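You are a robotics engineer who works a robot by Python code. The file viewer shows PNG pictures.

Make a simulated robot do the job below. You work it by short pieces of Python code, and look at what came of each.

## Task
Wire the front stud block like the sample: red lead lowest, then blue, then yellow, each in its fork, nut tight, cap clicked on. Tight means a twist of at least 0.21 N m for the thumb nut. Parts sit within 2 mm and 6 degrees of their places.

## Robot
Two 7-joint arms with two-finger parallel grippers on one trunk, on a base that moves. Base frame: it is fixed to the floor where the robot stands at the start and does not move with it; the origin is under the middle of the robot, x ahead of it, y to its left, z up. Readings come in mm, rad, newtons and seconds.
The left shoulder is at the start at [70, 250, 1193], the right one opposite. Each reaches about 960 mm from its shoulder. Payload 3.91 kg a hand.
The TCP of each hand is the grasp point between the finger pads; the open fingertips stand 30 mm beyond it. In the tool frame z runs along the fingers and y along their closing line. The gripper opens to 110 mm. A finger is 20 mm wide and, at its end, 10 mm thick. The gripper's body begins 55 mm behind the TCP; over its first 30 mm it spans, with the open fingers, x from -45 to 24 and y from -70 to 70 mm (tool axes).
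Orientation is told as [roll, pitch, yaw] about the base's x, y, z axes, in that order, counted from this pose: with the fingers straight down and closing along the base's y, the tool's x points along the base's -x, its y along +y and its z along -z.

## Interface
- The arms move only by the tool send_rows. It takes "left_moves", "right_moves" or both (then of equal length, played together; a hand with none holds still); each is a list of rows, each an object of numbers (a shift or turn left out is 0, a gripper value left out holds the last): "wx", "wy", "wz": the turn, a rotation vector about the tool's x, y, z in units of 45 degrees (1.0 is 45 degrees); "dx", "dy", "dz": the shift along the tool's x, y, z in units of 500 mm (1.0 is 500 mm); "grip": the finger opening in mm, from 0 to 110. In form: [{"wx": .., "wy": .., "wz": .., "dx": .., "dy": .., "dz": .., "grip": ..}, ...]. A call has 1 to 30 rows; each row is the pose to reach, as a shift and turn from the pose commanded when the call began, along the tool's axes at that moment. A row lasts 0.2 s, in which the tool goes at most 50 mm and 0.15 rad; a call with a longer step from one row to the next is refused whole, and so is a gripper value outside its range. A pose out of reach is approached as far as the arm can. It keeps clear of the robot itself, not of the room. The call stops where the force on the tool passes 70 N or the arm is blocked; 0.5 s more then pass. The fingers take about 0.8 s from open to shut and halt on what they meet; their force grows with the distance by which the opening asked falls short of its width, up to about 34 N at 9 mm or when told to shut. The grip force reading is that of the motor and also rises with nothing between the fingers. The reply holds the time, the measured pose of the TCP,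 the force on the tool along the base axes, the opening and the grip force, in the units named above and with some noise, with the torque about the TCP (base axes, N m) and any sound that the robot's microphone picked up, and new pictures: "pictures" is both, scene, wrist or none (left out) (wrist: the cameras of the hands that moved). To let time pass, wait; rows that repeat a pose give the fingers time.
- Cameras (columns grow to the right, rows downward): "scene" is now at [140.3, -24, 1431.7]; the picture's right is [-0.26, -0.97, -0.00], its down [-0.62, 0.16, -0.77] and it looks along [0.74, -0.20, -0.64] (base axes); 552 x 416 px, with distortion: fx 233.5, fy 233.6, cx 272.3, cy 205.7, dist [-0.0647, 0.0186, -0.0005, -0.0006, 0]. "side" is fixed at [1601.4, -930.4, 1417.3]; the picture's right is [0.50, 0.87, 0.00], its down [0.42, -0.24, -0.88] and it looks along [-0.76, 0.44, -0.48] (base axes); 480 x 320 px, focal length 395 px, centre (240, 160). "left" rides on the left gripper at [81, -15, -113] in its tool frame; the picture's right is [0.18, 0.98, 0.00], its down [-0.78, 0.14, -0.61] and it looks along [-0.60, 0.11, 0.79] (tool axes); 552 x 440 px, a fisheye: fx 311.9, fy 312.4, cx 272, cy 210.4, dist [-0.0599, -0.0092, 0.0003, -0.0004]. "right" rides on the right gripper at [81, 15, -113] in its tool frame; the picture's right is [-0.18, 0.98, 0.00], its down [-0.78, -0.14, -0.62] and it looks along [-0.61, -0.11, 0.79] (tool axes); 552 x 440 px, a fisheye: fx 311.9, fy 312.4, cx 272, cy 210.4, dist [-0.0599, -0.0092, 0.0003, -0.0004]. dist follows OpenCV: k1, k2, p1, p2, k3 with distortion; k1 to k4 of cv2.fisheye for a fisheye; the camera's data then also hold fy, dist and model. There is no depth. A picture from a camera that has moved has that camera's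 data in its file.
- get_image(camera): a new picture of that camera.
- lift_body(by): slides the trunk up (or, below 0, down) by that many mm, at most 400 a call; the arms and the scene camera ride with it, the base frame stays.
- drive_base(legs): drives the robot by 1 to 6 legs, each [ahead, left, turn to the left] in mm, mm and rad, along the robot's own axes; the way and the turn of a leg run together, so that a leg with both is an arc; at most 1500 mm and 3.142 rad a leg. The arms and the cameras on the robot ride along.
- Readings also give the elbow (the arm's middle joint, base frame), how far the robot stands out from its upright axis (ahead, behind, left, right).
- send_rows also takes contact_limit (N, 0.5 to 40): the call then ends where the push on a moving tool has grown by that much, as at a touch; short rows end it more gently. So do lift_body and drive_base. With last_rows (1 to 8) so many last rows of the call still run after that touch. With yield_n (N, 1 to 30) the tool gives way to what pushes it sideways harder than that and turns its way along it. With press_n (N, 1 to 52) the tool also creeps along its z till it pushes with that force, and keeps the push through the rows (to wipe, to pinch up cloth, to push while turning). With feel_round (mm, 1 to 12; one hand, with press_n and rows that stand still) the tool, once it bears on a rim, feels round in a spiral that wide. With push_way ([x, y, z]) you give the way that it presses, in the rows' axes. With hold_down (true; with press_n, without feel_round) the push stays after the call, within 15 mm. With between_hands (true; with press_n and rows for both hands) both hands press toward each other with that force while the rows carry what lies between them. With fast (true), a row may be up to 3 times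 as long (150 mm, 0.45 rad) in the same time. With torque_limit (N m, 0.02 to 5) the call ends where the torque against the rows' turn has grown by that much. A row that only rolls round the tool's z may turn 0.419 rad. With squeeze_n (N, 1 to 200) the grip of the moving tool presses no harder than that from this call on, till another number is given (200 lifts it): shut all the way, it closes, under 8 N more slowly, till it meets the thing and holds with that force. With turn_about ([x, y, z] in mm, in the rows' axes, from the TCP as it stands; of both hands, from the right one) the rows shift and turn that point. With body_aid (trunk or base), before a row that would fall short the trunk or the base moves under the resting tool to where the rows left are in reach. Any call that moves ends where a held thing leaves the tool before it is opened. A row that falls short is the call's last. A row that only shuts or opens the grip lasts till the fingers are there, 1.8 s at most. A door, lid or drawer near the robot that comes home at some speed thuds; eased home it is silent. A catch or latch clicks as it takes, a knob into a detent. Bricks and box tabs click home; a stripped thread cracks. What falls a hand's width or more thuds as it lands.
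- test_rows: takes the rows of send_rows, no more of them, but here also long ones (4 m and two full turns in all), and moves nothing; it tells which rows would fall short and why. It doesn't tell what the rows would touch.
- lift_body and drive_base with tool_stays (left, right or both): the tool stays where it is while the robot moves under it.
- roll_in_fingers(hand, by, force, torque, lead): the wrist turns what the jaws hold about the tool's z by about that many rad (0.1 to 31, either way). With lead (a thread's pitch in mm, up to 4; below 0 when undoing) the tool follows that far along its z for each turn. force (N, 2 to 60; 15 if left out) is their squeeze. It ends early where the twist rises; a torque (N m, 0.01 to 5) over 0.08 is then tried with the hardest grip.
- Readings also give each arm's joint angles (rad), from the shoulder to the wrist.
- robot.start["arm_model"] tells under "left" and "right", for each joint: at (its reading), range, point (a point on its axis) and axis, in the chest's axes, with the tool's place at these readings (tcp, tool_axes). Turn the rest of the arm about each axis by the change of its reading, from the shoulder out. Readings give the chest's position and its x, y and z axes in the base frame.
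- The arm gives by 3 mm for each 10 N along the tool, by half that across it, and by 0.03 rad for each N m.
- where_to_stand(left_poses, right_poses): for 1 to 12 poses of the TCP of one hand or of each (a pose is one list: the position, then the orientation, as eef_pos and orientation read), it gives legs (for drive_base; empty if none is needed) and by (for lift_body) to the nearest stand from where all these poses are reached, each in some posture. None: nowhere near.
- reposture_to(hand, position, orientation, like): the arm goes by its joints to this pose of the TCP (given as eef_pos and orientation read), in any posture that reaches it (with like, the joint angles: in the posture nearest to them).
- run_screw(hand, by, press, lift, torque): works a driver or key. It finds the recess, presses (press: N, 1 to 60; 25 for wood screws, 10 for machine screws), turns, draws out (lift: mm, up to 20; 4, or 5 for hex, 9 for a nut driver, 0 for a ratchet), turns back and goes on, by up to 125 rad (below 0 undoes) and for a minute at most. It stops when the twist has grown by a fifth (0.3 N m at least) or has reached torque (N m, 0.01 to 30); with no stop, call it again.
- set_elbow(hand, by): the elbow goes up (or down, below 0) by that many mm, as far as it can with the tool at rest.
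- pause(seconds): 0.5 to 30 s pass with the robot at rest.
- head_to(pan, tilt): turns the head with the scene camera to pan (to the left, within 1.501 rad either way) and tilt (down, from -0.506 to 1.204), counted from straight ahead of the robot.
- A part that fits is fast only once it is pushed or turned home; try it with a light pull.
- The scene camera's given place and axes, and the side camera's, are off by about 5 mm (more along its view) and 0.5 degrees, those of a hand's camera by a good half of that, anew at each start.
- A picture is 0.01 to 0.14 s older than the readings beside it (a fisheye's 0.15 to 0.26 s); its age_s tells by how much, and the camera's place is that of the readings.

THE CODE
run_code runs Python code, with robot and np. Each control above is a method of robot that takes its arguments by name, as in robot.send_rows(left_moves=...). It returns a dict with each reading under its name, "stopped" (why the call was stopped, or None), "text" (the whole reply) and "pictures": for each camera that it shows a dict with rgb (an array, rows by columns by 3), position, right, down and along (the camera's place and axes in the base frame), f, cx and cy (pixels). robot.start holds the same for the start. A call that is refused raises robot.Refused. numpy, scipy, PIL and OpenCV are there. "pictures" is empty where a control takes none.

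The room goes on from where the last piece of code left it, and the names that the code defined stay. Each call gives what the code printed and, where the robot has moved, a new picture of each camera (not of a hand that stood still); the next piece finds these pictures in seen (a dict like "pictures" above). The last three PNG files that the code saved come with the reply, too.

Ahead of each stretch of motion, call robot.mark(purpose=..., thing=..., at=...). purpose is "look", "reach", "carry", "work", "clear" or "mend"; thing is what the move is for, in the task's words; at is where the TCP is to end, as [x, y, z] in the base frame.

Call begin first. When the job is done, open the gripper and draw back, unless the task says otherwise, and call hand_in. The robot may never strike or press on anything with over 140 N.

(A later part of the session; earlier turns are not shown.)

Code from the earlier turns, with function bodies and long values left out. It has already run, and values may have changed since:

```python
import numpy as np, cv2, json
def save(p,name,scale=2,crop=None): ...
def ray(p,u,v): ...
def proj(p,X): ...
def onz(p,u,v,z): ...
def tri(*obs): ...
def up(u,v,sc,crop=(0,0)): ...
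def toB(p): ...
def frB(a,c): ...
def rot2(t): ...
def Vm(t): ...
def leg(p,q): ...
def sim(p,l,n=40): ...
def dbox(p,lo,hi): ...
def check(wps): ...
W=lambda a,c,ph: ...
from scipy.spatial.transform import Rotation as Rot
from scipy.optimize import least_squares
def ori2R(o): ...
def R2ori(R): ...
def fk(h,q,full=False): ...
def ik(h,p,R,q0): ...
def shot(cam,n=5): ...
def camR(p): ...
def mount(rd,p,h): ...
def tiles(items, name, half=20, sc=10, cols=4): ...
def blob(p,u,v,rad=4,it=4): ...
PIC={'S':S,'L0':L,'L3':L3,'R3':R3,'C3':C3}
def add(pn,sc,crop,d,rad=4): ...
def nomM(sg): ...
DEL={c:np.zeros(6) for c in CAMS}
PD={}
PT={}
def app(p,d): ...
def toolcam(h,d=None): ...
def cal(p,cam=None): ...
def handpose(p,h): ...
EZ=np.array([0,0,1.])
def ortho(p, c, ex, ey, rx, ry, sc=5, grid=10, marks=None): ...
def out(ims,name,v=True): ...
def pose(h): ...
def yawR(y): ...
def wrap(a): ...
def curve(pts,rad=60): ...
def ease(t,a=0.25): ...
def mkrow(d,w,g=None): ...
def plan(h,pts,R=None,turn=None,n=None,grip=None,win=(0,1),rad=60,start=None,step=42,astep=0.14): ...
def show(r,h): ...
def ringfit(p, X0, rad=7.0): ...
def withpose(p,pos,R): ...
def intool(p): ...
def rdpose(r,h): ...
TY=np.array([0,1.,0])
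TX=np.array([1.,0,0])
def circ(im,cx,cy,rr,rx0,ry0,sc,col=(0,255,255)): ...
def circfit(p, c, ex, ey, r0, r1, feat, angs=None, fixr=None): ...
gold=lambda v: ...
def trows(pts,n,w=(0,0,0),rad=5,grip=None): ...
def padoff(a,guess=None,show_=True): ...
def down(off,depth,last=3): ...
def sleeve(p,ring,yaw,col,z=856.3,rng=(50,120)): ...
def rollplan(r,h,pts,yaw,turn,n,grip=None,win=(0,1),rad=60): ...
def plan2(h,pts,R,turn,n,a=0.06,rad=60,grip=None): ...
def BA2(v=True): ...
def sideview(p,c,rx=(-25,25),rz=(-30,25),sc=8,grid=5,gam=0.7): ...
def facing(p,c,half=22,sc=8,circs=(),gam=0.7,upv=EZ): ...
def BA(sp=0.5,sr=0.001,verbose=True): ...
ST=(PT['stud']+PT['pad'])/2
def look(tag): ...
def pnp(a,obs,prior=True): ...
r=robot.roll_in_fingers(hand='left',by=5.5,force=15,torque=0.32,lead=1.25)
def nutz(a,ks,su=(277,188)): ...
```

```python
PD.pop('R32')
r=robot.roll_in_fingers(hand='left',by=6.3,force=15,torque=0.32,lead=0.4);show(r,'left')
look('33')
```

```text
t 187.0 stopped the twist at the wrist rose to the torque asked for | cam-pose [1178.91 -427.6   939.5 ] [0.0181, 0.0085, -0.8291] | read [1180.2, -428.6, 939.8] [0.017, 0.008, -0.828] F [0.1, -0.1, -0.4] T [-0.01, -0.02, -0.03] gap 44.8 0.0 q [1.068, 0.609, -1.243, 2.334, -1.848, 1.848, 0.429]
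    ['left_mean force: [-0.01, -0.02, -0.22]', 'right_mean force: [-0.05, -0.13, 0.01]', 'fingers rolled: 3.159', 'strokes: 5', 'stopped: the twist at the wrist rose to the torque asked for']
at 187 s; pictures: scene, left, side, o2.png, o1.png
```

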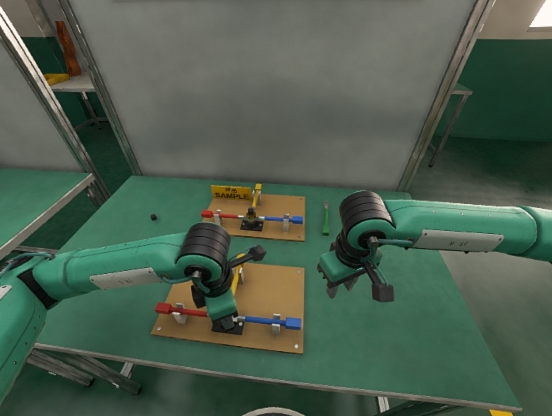

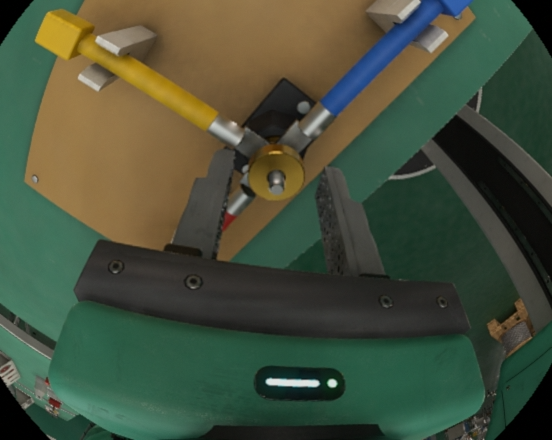

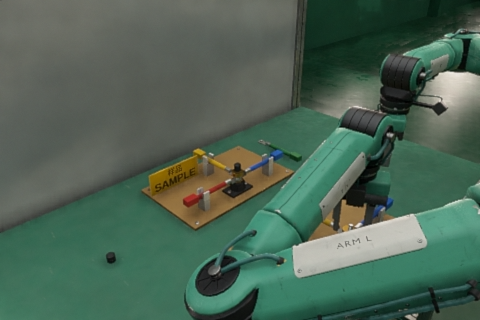

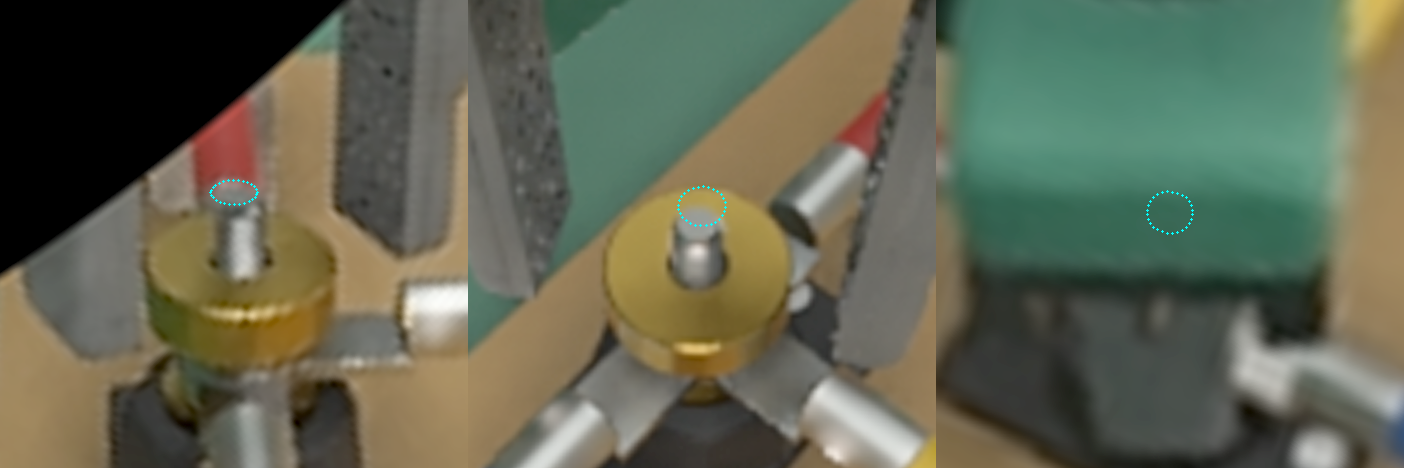

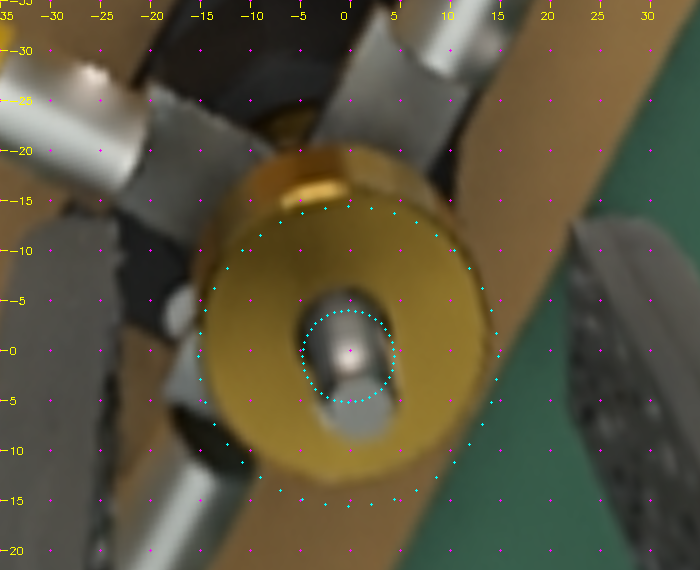

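```python
nutz('L33',['fsBL','bsR'])
hp,hR=handpose(app(PIC['L33'],PD['L33']),'left')
tg=np.r_[ST[:2],939.0]
robot.mark(purpose="work",thing="thumb nut",at=tg.tolist())
rows=plan('left',[tg],yawR(0.15),start=(hp,hR),grip=(44,38));print(len(rows))
r=robot.send_rows(left_moves=rows,torque_limit=0.2);show(r,'left')
assert r['stopped'] is None
r=robot.send_rows(left_moves=[{'grip':0}],squeeze_n=200);show(r,'left')
r=robot.send_rows(left_moves=[mkrow([0,0,0],[0,0,0.035*i]) for i in range(1,22)],torque_limit=0.3);show(r,'left')
look('34')
```

```text
L33 [ 0.78 -1.05 -0.85 -0.7   0.38  1.14]
[1182.49 -430.92  935.82] [  28.86   17.79 -836.01]
nut top [1180.75 -428.37  912.46] (np.float64(14.784843594592603), np.float64(0.28935384068948977), 55) in tool [ 2.64 -0.25 23.41]
10
t 189.3 stopped None | cam-pose [1179.41 -426.4   944.68] [-0.0161, 0.0037, 0.1555] | read [1176.5, -426.8, 944.0] [-0.013, 0.005, 0.156] F [-0.1, 0.1, 1.1] T [0.01, 0.0, -0.01] gap 38.7 0.0 q [1.241, 0.618, -1.407, 2.332, -1.796, 1.745, 1.471]
    ["left joints allow a turn about the tool's z of: [4.538, -1.571]"]
t 190.1 stopped None | cam-pose [1178.7 -427.1  945. ] [-0.0133, 0.0015, 0.156] | read [1177.6, -429.4, 943.3] [-0.015, 0.005, 0.156] F [1.1, -3.9, 2.6] T [-0.02, -0.01, -0.04] gap 7.3 33.7 q [1.241, 0.62, -1.407, 2.332, -1.796, 1.747, 1.468]
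    ['left_mean force: [0.79, -2.87, 1.47]', 'right_mean force: [0.0, -0.32, 0.04]', "left joints allow a turn about the tool's z of: [4.538, -1.571]"]
t 196.6 stopped None | cam-pose [1178.56 -426.12  943.35] [-0.0049, -0.004, -0.5683] | read [1177.9, -426.6, 944.6] [-0.003, -0.002, -0.568] F [0.2, 1.0, 2.0] T [0.25, 0.06, 0.28] gap 7.4 33.8 q [1.286, 0.63, -1.459, 2.332, -1.782, 1.691, 0.75]
    ["left joints allow a turn about the tool's z of: [3.665, -2.269]"]
at 197 s; pictures: scene, left, side, o2.png, o1.png
```

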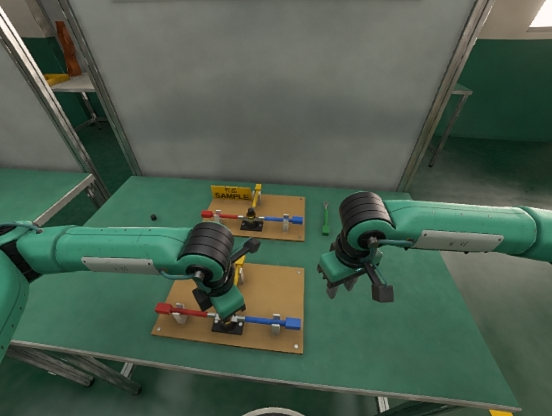

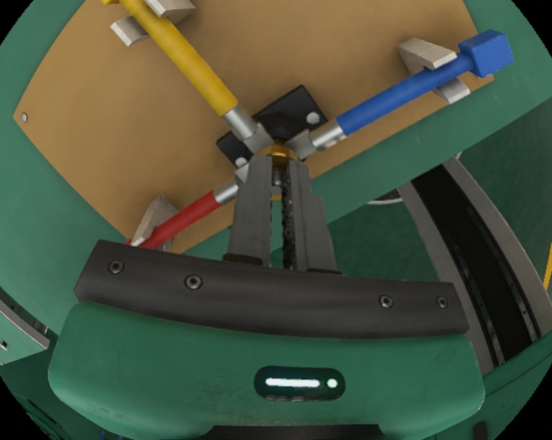

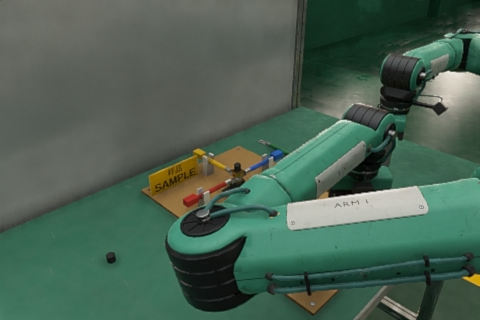

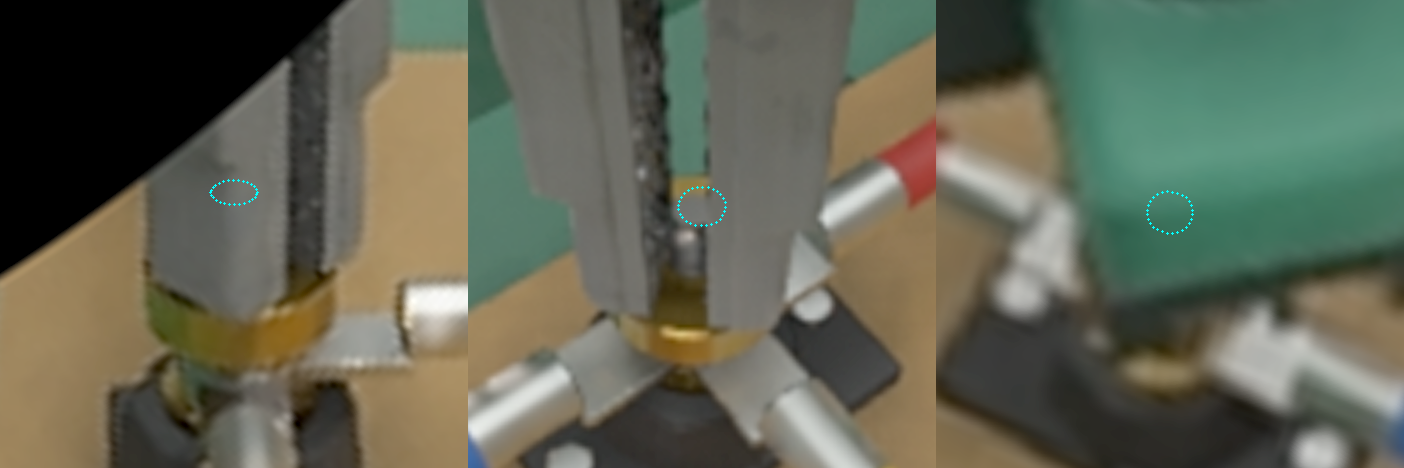

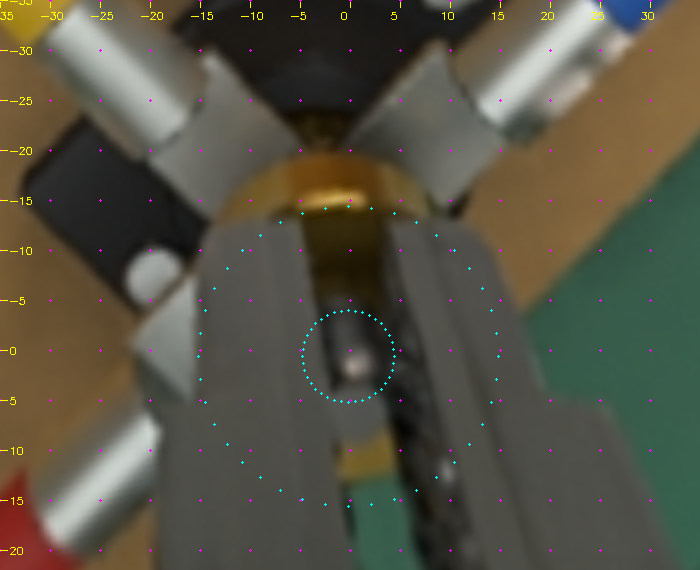

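```python
robot.mark(purpose="mend",thing="thumb nut",at=[ST[0],ST[1],939.5])
r=robot.send_rows(left_moves=[{'grip':42}]);show(r,'left')
def avgpose(r,h):
    p,R=pose(h);q,Q=rdpose(r,h);return (p+q)/2,Rot.from_matrix([R,Q]).mean().as_matrix()
st=avgpose(r,'left')
rows=plan('left',[[1179.6,-428.2,939.6]],yawR(0.15),start=st)
r=robot.send_rows(left_moves=rows,contact_limit=6);show(r,'left')
look('35')
p=intool(PIC['L35']);print(circfit(p,[1.5,0,25.5],TY,-TX,12.5,16.5,lambda v:v[:,0]-v[:,2]))
for a in('L30','L31','L32','L33'): print(a,circfit(intool(PIC[a]),[1.5,0,25.5],TY,-TX,12.5,16.5,lambda v:v[:,0]-v[:,2]))
```

```text
t 197.4 stopped None | cam-pose [1178.05 -425.98  942.61] [-0.0125, -0.0047, -0.5749] | read [1178.2, -428.2, 943.7] [-0.012, -0.007, -0.574] F [0.6, 1.0, 0.5] T [0.0, -0.05, 0.02] gap 42.3 0.1 q [1.288, 0.628, -1.463, 2.334, -1.787, 1.696, 0.749]
    ['left_mean force: [-0.34, 0.31, 1.36]', 'right_mean force: [0.16, -0.01, -0.39]', "left joints allow a turn about the tool's z of: [3.665, -2.269]"]
t 199.2 stopped None | cam-pose [1179.61 -427.12  941.  ] [-0.0041, -0.0007, 0.1511] | read [1180.0, -428.3, 940.6] [-0.004, 0.0, 0.152] F [0.3, 0.9, 1.1] T [0.01, -0.03, 0.03] gap 42.3 0.2 q [1.222, 0.628, -1.407, 2.332, -1.808, 1.733, 1.456]
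    ["left joints allow a turn about the tool's z of: [4.363, -1.571]"]
(array([ 0.87, -1.28, 25.5 ]), np.float64(15.053695288045214), np.float64(0.0847544383760539), 42)
L30 (array([ 0.69, -0.09, 25.5 ]), np.float64(14.482805625727034), np.float64(0.09008064477436406), 72)
L31 (array([ 0.94, -0.22, 25.5 ]), np.float64(14.554143941139444), np.float64(0.09542473792635597), 68)
L32 (array([ 0.9 , -0.37, 25.5 ]), np.float64(14.595170351805079), np.float64(0.10694374559008146), 58)
L33 (array([ 0.83, -0.53, 25.5 ]), np.float64(14.611653966627275), np.float64(0.34297610996035477), 51)
at 199 s; pictures: scene, left, side, o2.png, o1.png
```

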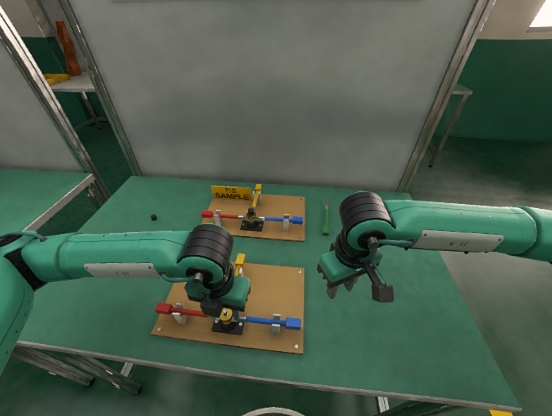

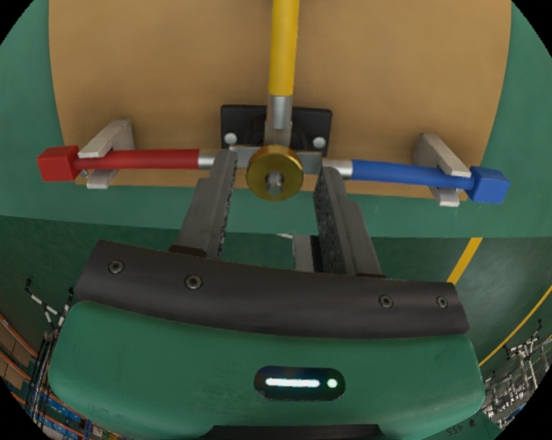

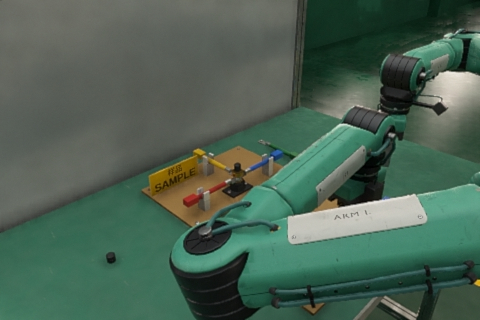

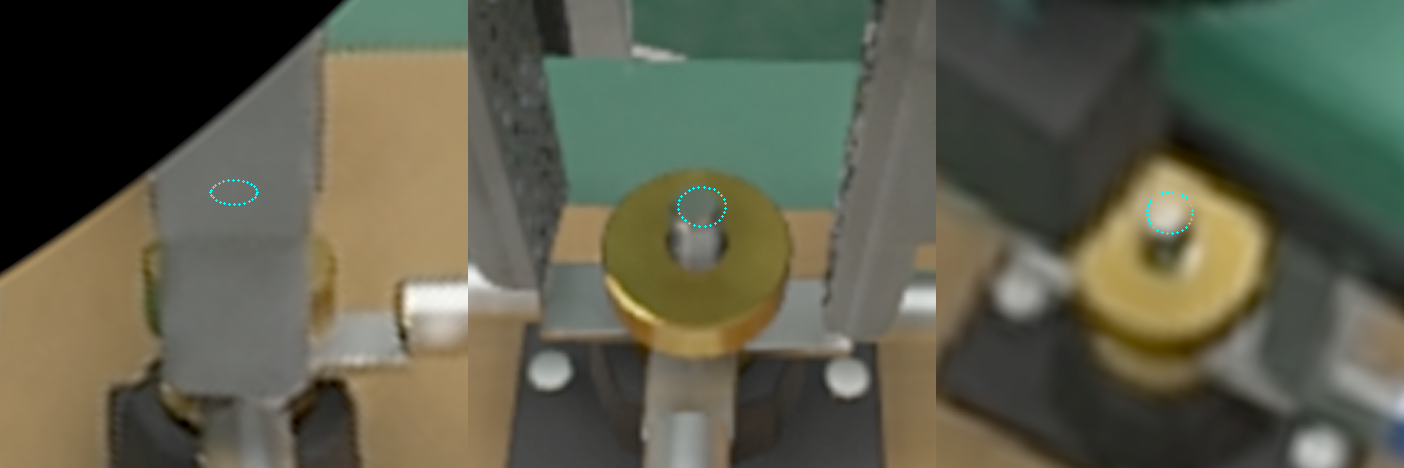

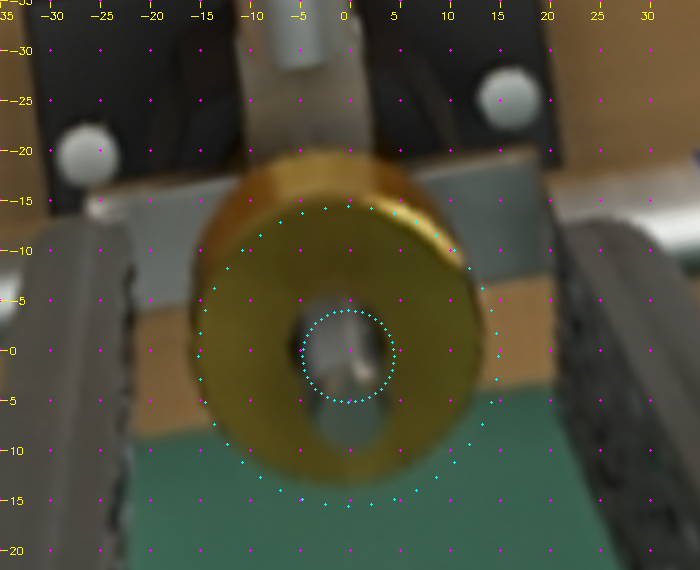

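```python
robot.mark(purpose="work",thing="thumb nut",at=[ST[0],ST[1],939.5])
r=robot.send_rows(left_moves=[mkrow([-0.4,-1.2,1.3],[0,0,0],36),mkrow([-0.4,-1.2,1.3],[0,0,0],0)]);show(r,'left')
assert r['left_finger_gap']>26
r=robot.send_rows(left_moves=[mkrow([0,0,0],[0,0,0.035*i]) for i in range(1,22)],torque_limit=0.3);show(r,'left')
look('36')
```

```text
t 199.8 stopped None | cam-pose [1179.67 -425.95  939.46] [-0.0043, -0.004, 0.1516] | read [1178.6, -428.6, 939.7] [-0.004, -0.002, 0.152] F [-0.8, -0.1, 0.6] T [0.05, 0.07, 0.0] gap 28.2 33.8 q [1.22, 0.632, -1.407, 2.332, -1.808, 1.733, 1.452]
    ["left joints allow a turn about the tool's z of: [4.363, -1.571]"]
t 201.7 stopped stopped in row 8 (left hand): the torque grew by the amount asked; the commanded pose is now the measured one | cam-pose [1180.14 -427.99  939.63] [0.001, -0.0051, -0.0622] | read [1179.0, -428.4, 939.5] [0.0, -0.006, -0.061] F [-1.0, -0.9, -0.7] T [-0.03, 0.05, -0.23] gap 27.2 33.9 q [1.246, 0.635, -1.431, 2.334, -1.798, 1.71, 1.244]
    ["left joints allow a turn about the tool's z of: [4.189, -1.745]", 'stopped in row 8 (left hand): the torque grew by the amount asked; the commanded pose is now the measured one']
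at 202 s; pictures: scene, left, side, o2.png, o1.png
```

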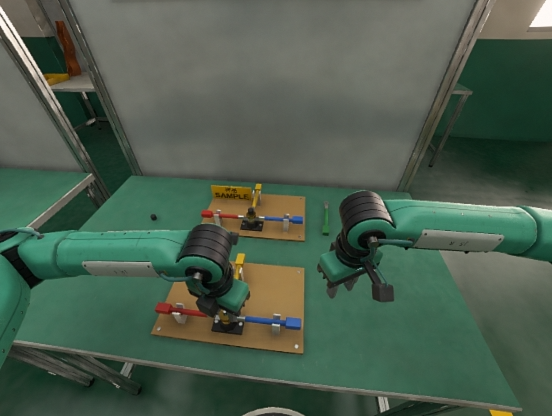

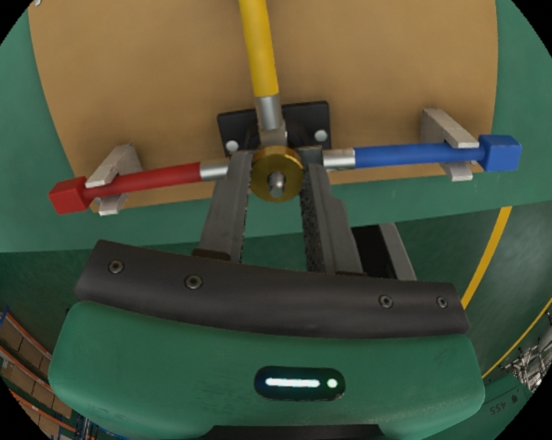

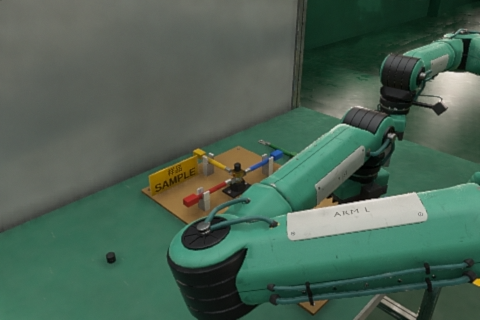

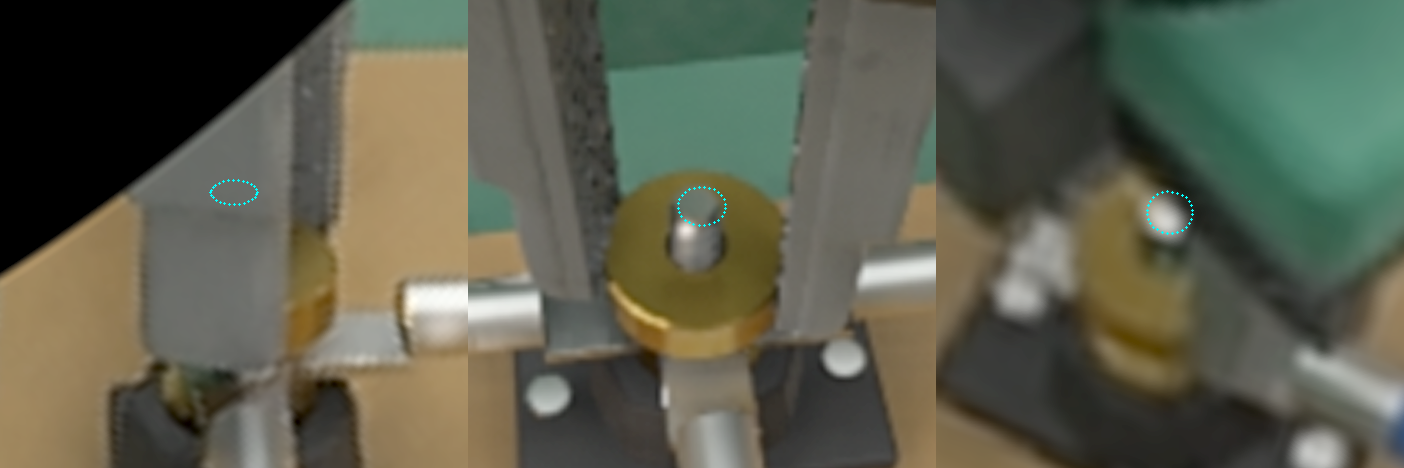

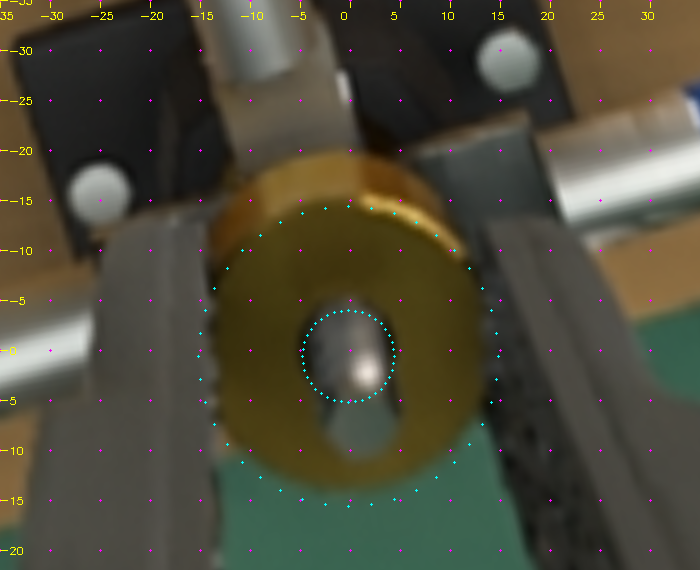

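```python
r=robot.send_rows(left_moves=[mkrow([0,0,0],[0,0,0.02*i]) for i in range(1,4)]);show(r,'left')
```

```text
t 202.5 stopped None | cam-pose [1180.54 -428.86  939.1 ] [0.0001, -0.0073, -0.0931] | read [1178.8, -428.4, 939.5] [0.002, -0.005, -0.092] F [0.4, -1.2, 0.7] T [0.02, 0.06, 0.42] gap 27.2 34.1 q [1.248, 0.635, -1.431, 2.332, -1.796, 1.71, 1.213]
    ["left joints allow a turn about the tool's z of: [4.189, -1.92]"]
at 203 s; pictures: scene, side
```

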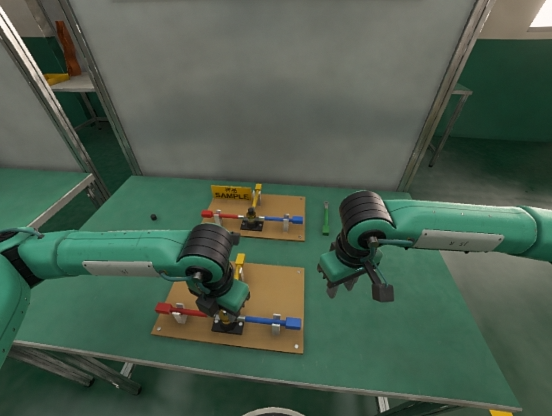

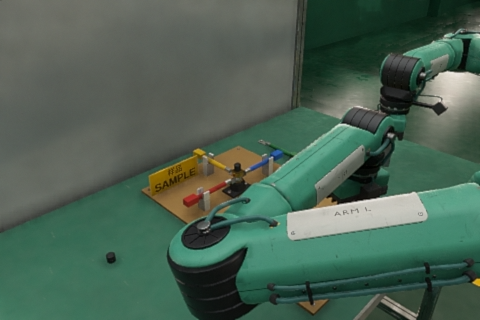

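```python
robot.mark(purpose="clear",thing="thumb nut",at=[ST[0],ST[1],985])
r=robot.send_rows(left_moves=[{'grip':40}]);show(r,'left');PIC['L37']=shot('left',3);PIC['R37']=shot('right',3)
st=avgpose(r,'left');pc=np.r_[PT['cap'][:2],908]
rows=plan('left',[st[0]+[0,0,50],pc+[0,0,70],pc],yawR(-0.1),start=st,rad=30,grip=(40,34));print(len(rows))
t=robot.test_rows(left_moves=rows)['text'];print(t);assert 'every row' in t
robot.mark(purpose="reach",thing="cap",at=[pc[0],pc[1],885])
r=robot.send_rows(left_moves=rows);show(r,'left');print(pc,r['left_elbow'])
PIC['L38']=shot('left');PIC['R38']=shot('right');PIC['C38']=shot('scene')
save(PIC['L38'],'left.png',5,(170,90,390,250));save(PIC['C38'],'scene.png',6,(130,230,330,370))
hz=avgpose(r,'left')[0][2];p=intool(PIC['L38']);ims=[]
for z,rr in((hz-868,6),(hz-850,8.2)):
    im=ortho(p,[0,0,z],TY,-TX,(-18,18),(-22,22),12,2);im=(255*(im/255.)**0.6).astype(np.uint8);circ(im,0,0,rr,-18,-22,12);ims.append(im)
ims.append(facing(cal(PIC['R38']),np.r_[ST[:2],910],33,8))
out(ims,'o1.png',False)
```

```text
t 203.1 stopped None | cam-pose [1180.65 -426.84  940.02] [-0.0032, 0.0004, -0.1112] | read [1179.0, -428.1, 939.8] [-0.003, -0.002, -0.109] F [0.4, -0.5, -0.2] T [-0.01, 0.01, -0.03] gap 40.1 0.0 q [1.25, 0.634, -1.435, 2.335, -1.801, 1.71, 1.199]
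    ['left_mean force: [0.47, 0.2, -0.69]', 'right_mean force: [-0.14, 0.06, 0.2]', "left joints allow a turn about the tool's z of: [4.189, -1.92]"]
19
every row is in reach
t 207.4 stopped None | cam-pose [ 955.69 -850.44  904.63] [0.0037, -0.0022, -0.1058] | read [952.0, -851.0, 906.6] [0.004, -0.002, -0.104] F [-0.5, 0.0, -0.3] T [-0.01, 0.02, -0.01] gap 34.0 0.1 q [1.321, 0.735, -1.332, 1.031, -1.763, 1.534, -0.185]
    ["left joints allow a turn about the tool's z of: [2.793, -3.142]"]
[ 955.15 -850.95  908.  ] [1323.2, -801.8, 1118.6]
at 207 s; pictures: scene, left, side, left.png, scene.png, o1.png
```

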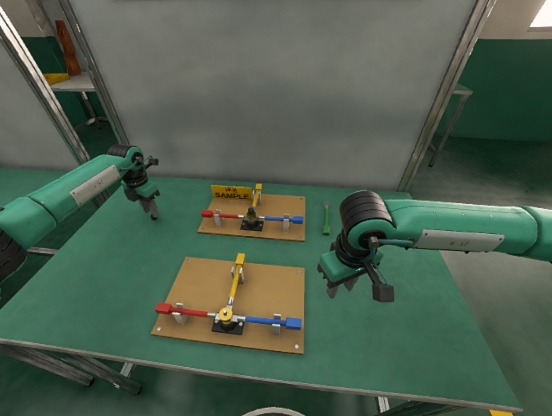

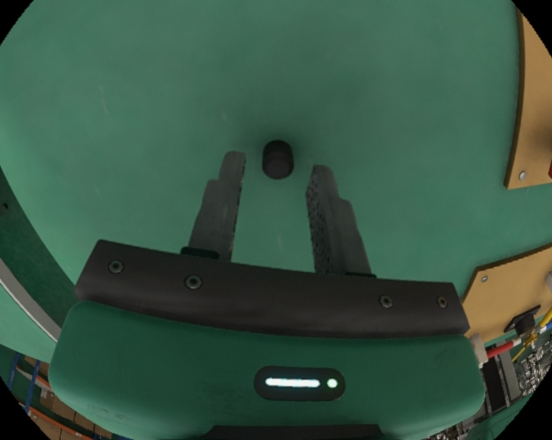

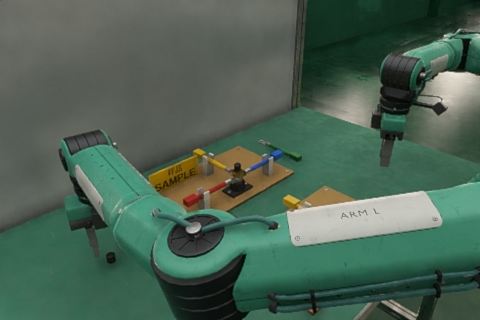

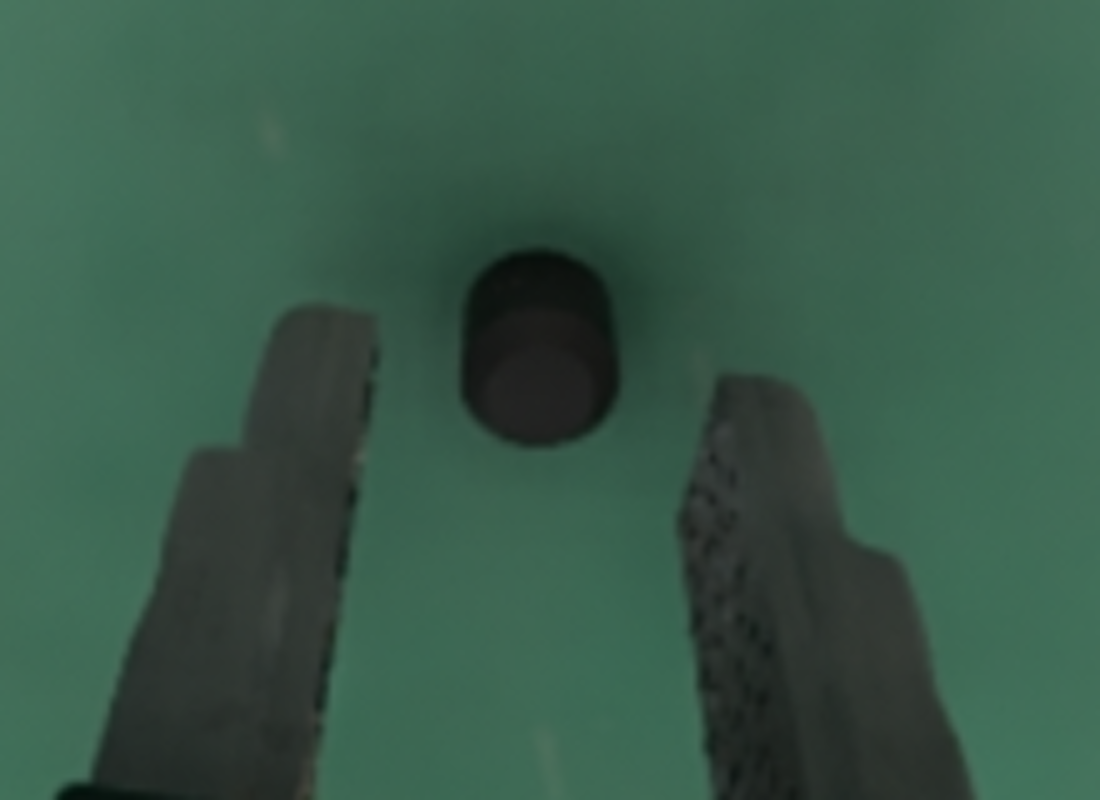

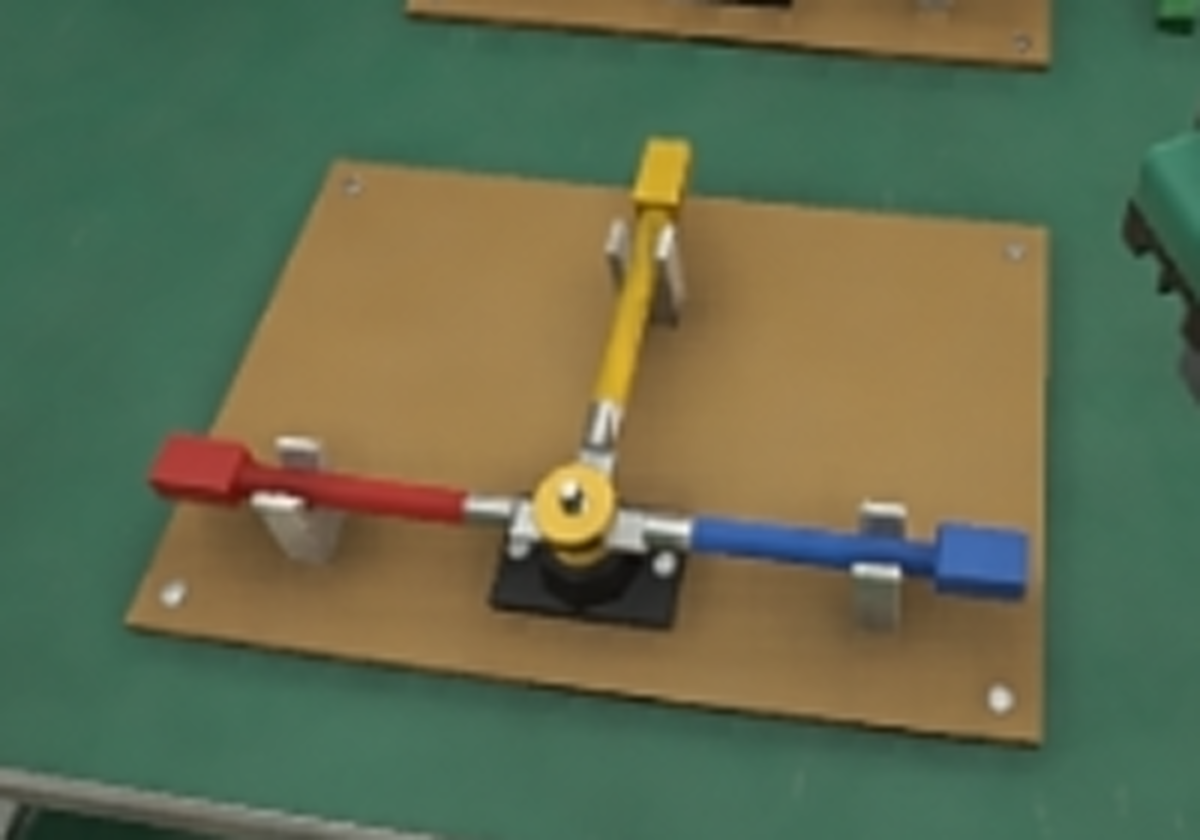

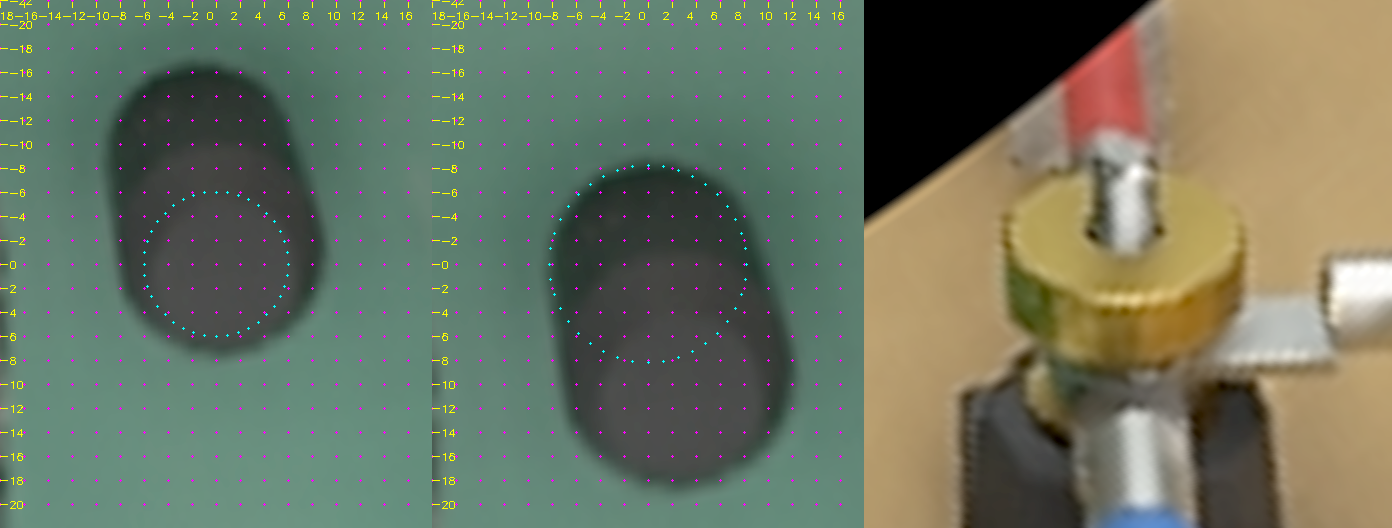

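```python
def capview(a,zb,name=None,c=(0,0)):
    p=intool(PIC[a]);ims=[]
    for z,rr in((zb-19,6),(zb,8.3)):
        im=ortho(p,[0,0,z],TY,-TX,(-18,18),(-22,22),10,2);im=(255*(im/255.)**0.55).astype(np.uint8);circ(im,c[1],-c[0],rr,-18,-22,10);ims.append(im)
    return np.hstack(ims)
r=robot.send_rows(left_moves=trows([[0,0.3,20]],4),contact_limit=5);show(r,'left')
PIC['L39']=shot('left');zb=avgpose(r,'left')[0][2]-850
c=circfit(intool(PIC['L39']),[0,0,zb],TY,-TX,5,12,lambda v:-v[:,1],np.arange(180,345,5));print(c)
if r['stopped'] is None and np.linalg.norm(c[0][:2])<2.5 and abs(c[1]-8.3)<0.8:
    r=robot.send_rows(left_moves=[{'grip':0}],squeeze_n=28);show(r,'left')
PIC['L40']=shot('left');zb=avgpose(r,'left')[0][2]-850
print(circfit(intool(PIC['L40']),[0,0,zb],TY,-TX,5,12,lambda v:-v[:,1],np.arange(200,335,5),fixr=c[1]))
out([capview('L39',zb),capview('L40',zb)],'o1.png',False)
```

```text
t 209.2 stopped None | cam-pose [ 955.29 -850.63  886.91] [0.0048, -0.003, -0.1057] | read [955.0, -850.5, 886.1] [0.004, -0.002, -0.104] F [-0.7, -0.9, 0.7] T [-0.05, -0.01, 0.01] gap 34.0 0.1 q [1.297, 0.73, -1.337, 1.019, -1.768, 1.504, -0.19]
    ["left joints allow a turn about the tool's z of: [2.793, -3.142]"]
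(array([ 0.5 ,  1.08, 36.51]), np.float64(8.808421224797756), np.float64(0.05497958048852958), 31)
t 210.2 stopped None | cam-pose [ 954.26 -848.49  886.71] [0.0043, -0.0018, -0.106] | read [953.9, -850.2, 886.7] [0.007, -0.004, -0.104] F [0.5, 0.2, 0.2] T [0.02, -0.01, -0.01] gap 17.0 25.3 q [1.297, 0.728, -1.335, 1.019, -1.766, 1.506, -0.188]
    ['left_mean force: [0.02, -0.05, -0.19]', 'right_mean force: [0.1, -0.13, 0.37]', "left joints allow a turn about the tool's z of: [2.793, -3.142]"]
(array([-0.45, -0.18, 36.71]), np.float64(8.808441661275728), np.float64(0.06801108565326341), 25)
at 210 s; pictures: scene, left, side, o1.png
```

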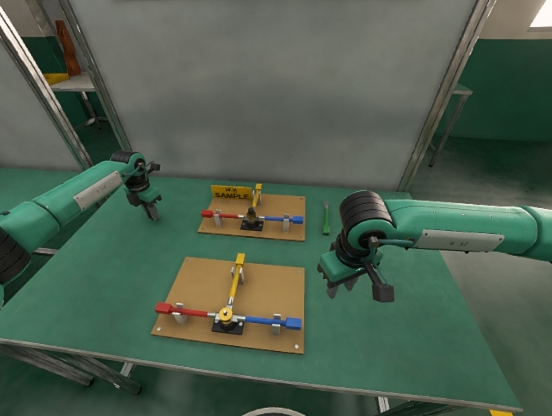

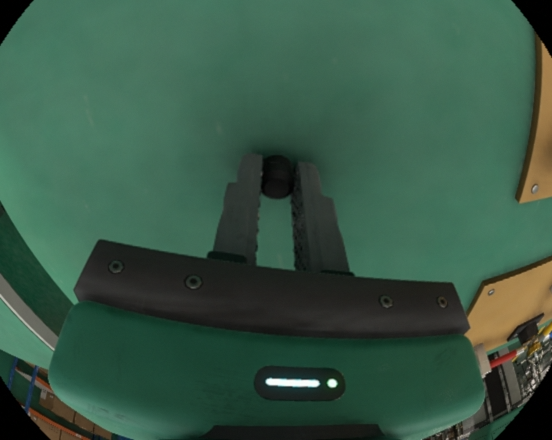

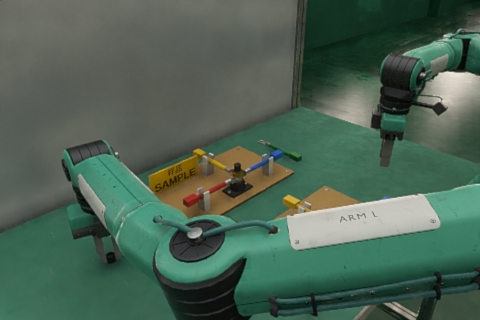

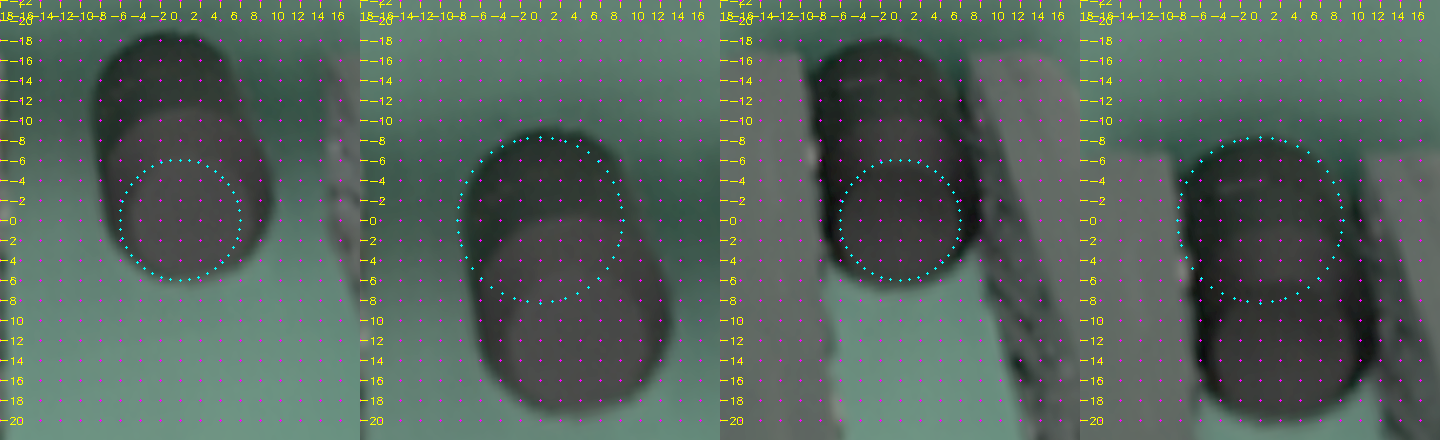

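```python
capT=np.array([-0.3,-0.2,36.7]);st=avgpose(r,'left')
tgt=np.array([1179.6,-428.3,972.5])
rows=plan('left',[st[0]+[0,0,95],tgt+[0,0,22],tgt],yawR(-0.1),rad=60,start=st);print(len(rows))
t=robot.test_rows(left_moves=rows)['text'];print(t);assert 'every row' in t
robot.mark(purpose="carry",thing="cap",at=[tgt[0],tgt[1],955])
r=robot.send_rows(left_moves=rows);show(r,'left')
look('41');p=intool(PIC['L41']);hp,hR=avgpose(r,'left')
print('nut',circfit(p,[0,0,hp[2]-913.8],TY,-TX,12,17,lambda v:v[:,0]-v[:,2]))
bs=[circfit(p,hR.T@(PT[k]-hp),TY,-TX,1,7,lambda v:v[:,1]) for k in('bsL','bsR')];print(bs,(bs[0][0]+bs[1][0])/2,np.linalg.norm(bs[0][0]-bs[1][0]),np.linalg.norm(PT['bsL']-PT['bsR']),hR.T@EZ)
im=ortho(p,[0,0,hp[2]-913.8],TY,-TX,(-22,22),(-22,22),10,2);circ(im,0,0,14.5,-22,-22,10);circ(im,0,0,4.5,-22,-22,10)
out([capview('L41',36.7),im],'o1.png',False)
```

```text
19
every row is in reach
t 215.0 stopped None | cam-pose [1178.59 -428.08  969.23] [0.0005, -0.0003, -0.0985] | read [1176.9, -428.6, 970.2] [-0.001, 0.0, -0.097] F [-0.1, -0.4, -0.8] T [-0.04, -0.03, -0.03] gap 17.0 24.3 q [1.304, 0.63, -1.386, 2.342, -1.712, 1.737, 1.225]
    ["left joints allow a turn about the tool's z of: [4.189, -1.745]"]
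nut (array([ 3.03, -1.99, 55.92]), np.float64(14.15209279307887), np.float64(0.3027414464896765), 42)
[(array([-10.75, -28.64, 103.27]), np.float64(3.8548519104598324), np.float64(0.1369393416181095), 65), (array([  8.74,  26.11, 103.25]), np.float64(3.959924584882283), np.float64(0.08551688943704594), 72)] [ -1.    -1.27 103.26] 58.11837740010181 57.75033135125446 [-0. -0. -1.]
at 215 s; pictures: scene, left, side, o2.png, o1.png
```

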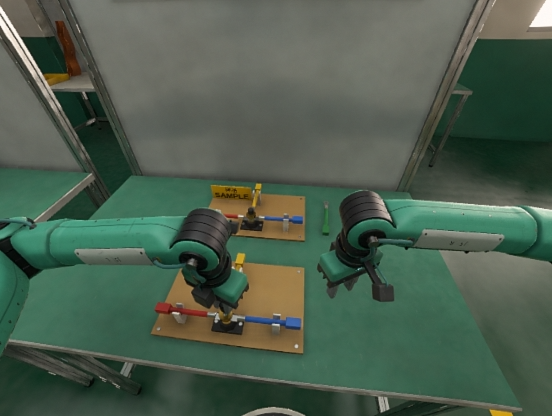

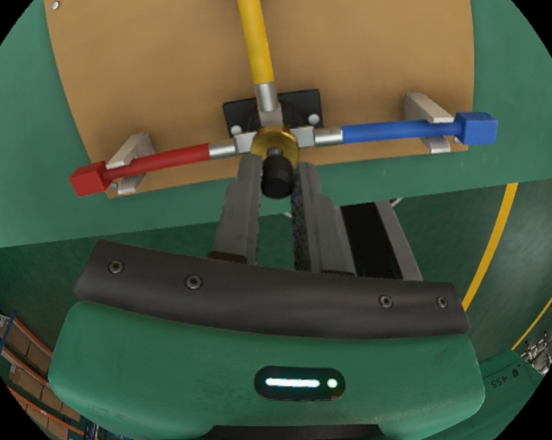

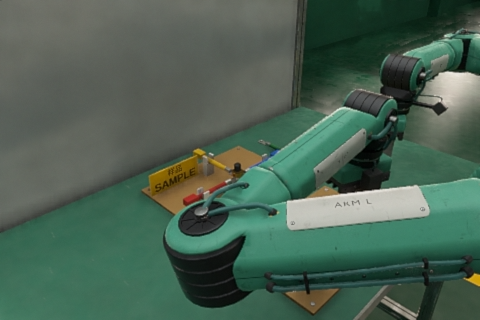

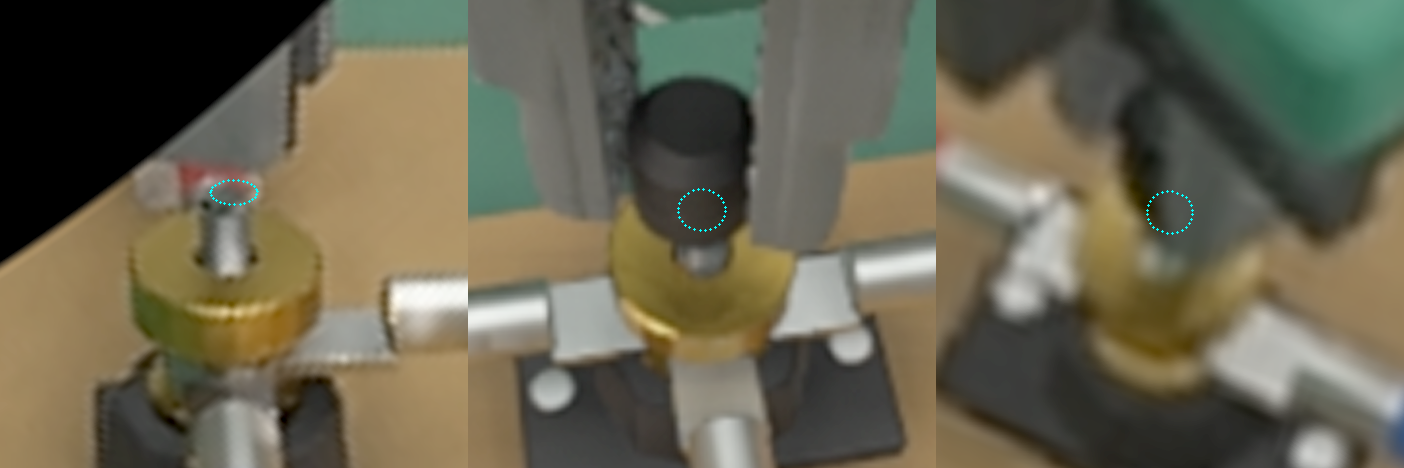

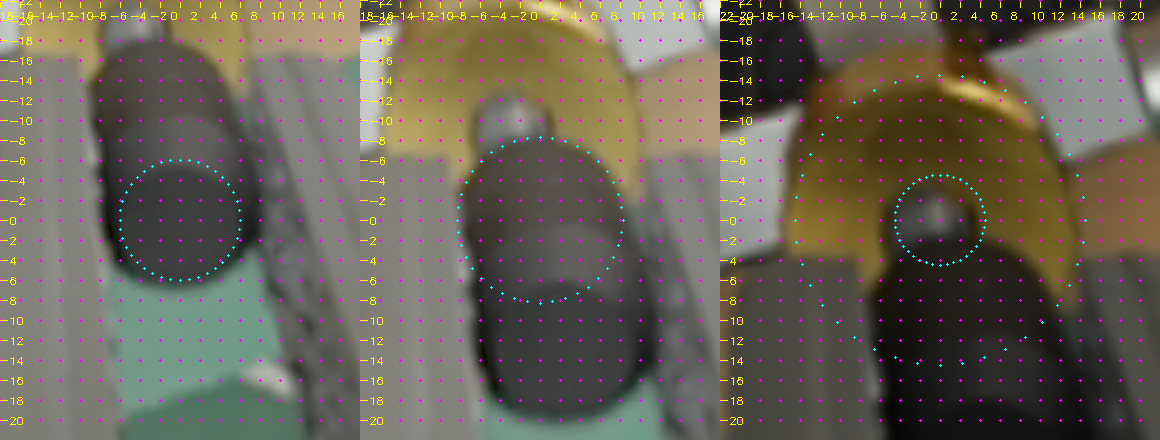

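```python
rows=[mkrow([-0.9,-1.1,z],[0,0,0]) for z in [2,5]+list(np.arange(7,19.1,2.))]
r=robot.send_rows(left_moves=rows,contact_limit=4);show(r,'left')
def capstate(tag):
    look(tag);p=intool(PIC['L'+tag]);hp,hR=avgpose(r,'left')
    bs=[circfit(p,hR.T@(PT[k]-hp),TY,-TX,1,7,lambda v:v[:,1]) for k in('bsL','bsR')];print((bs[0][0]+bs[1][0])/2,np.linalg.norm(bs[0][0]-bs[1][0]))
    im=ortho(p,[0,0,hp[2]-913.8],TY,-TX,(-22,22),(-22,22),10,2);circ(im,0,0,14.5,-22,-22,10);circ(im,0,0,8.8,-22,-22,10)
    out([capview('L'+tag,36.7),im],'o1.png',False)
capstate('42')
```

```text
t 216.7 stopped stopped in row 6 (left hand): the force on the tool changed by as much as was asked; the commanded pose now lies on the row's line, as far along as the tool got | cam-pose [1178.46 -429.73  960.66] [-0.0005, 0.0016, -0.0967] | read [1178.5, -429.5, 960.7] [-0.001, 0.0, -0.097] F [0.0, -0.9, 0.0] T [-0.03, -0.02, -0.02] gap 17.0 25.1 q [1.288, 0.635, -1.4, 2.342, -1.737, 1.728, 1.218]
    ["left joints allow a turn about the tool's z of: [4.189, -1.745]", "stopped in row 6 (left hand): the force on the tool changed by as much as was asked; the commanded pose now lies on the row's line, as far along as the tool got"]
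[-1.05  0.94 94.22] 58.16927355007629
at 217 s; pictures: scene, left, side, o2.png, o1.png
```

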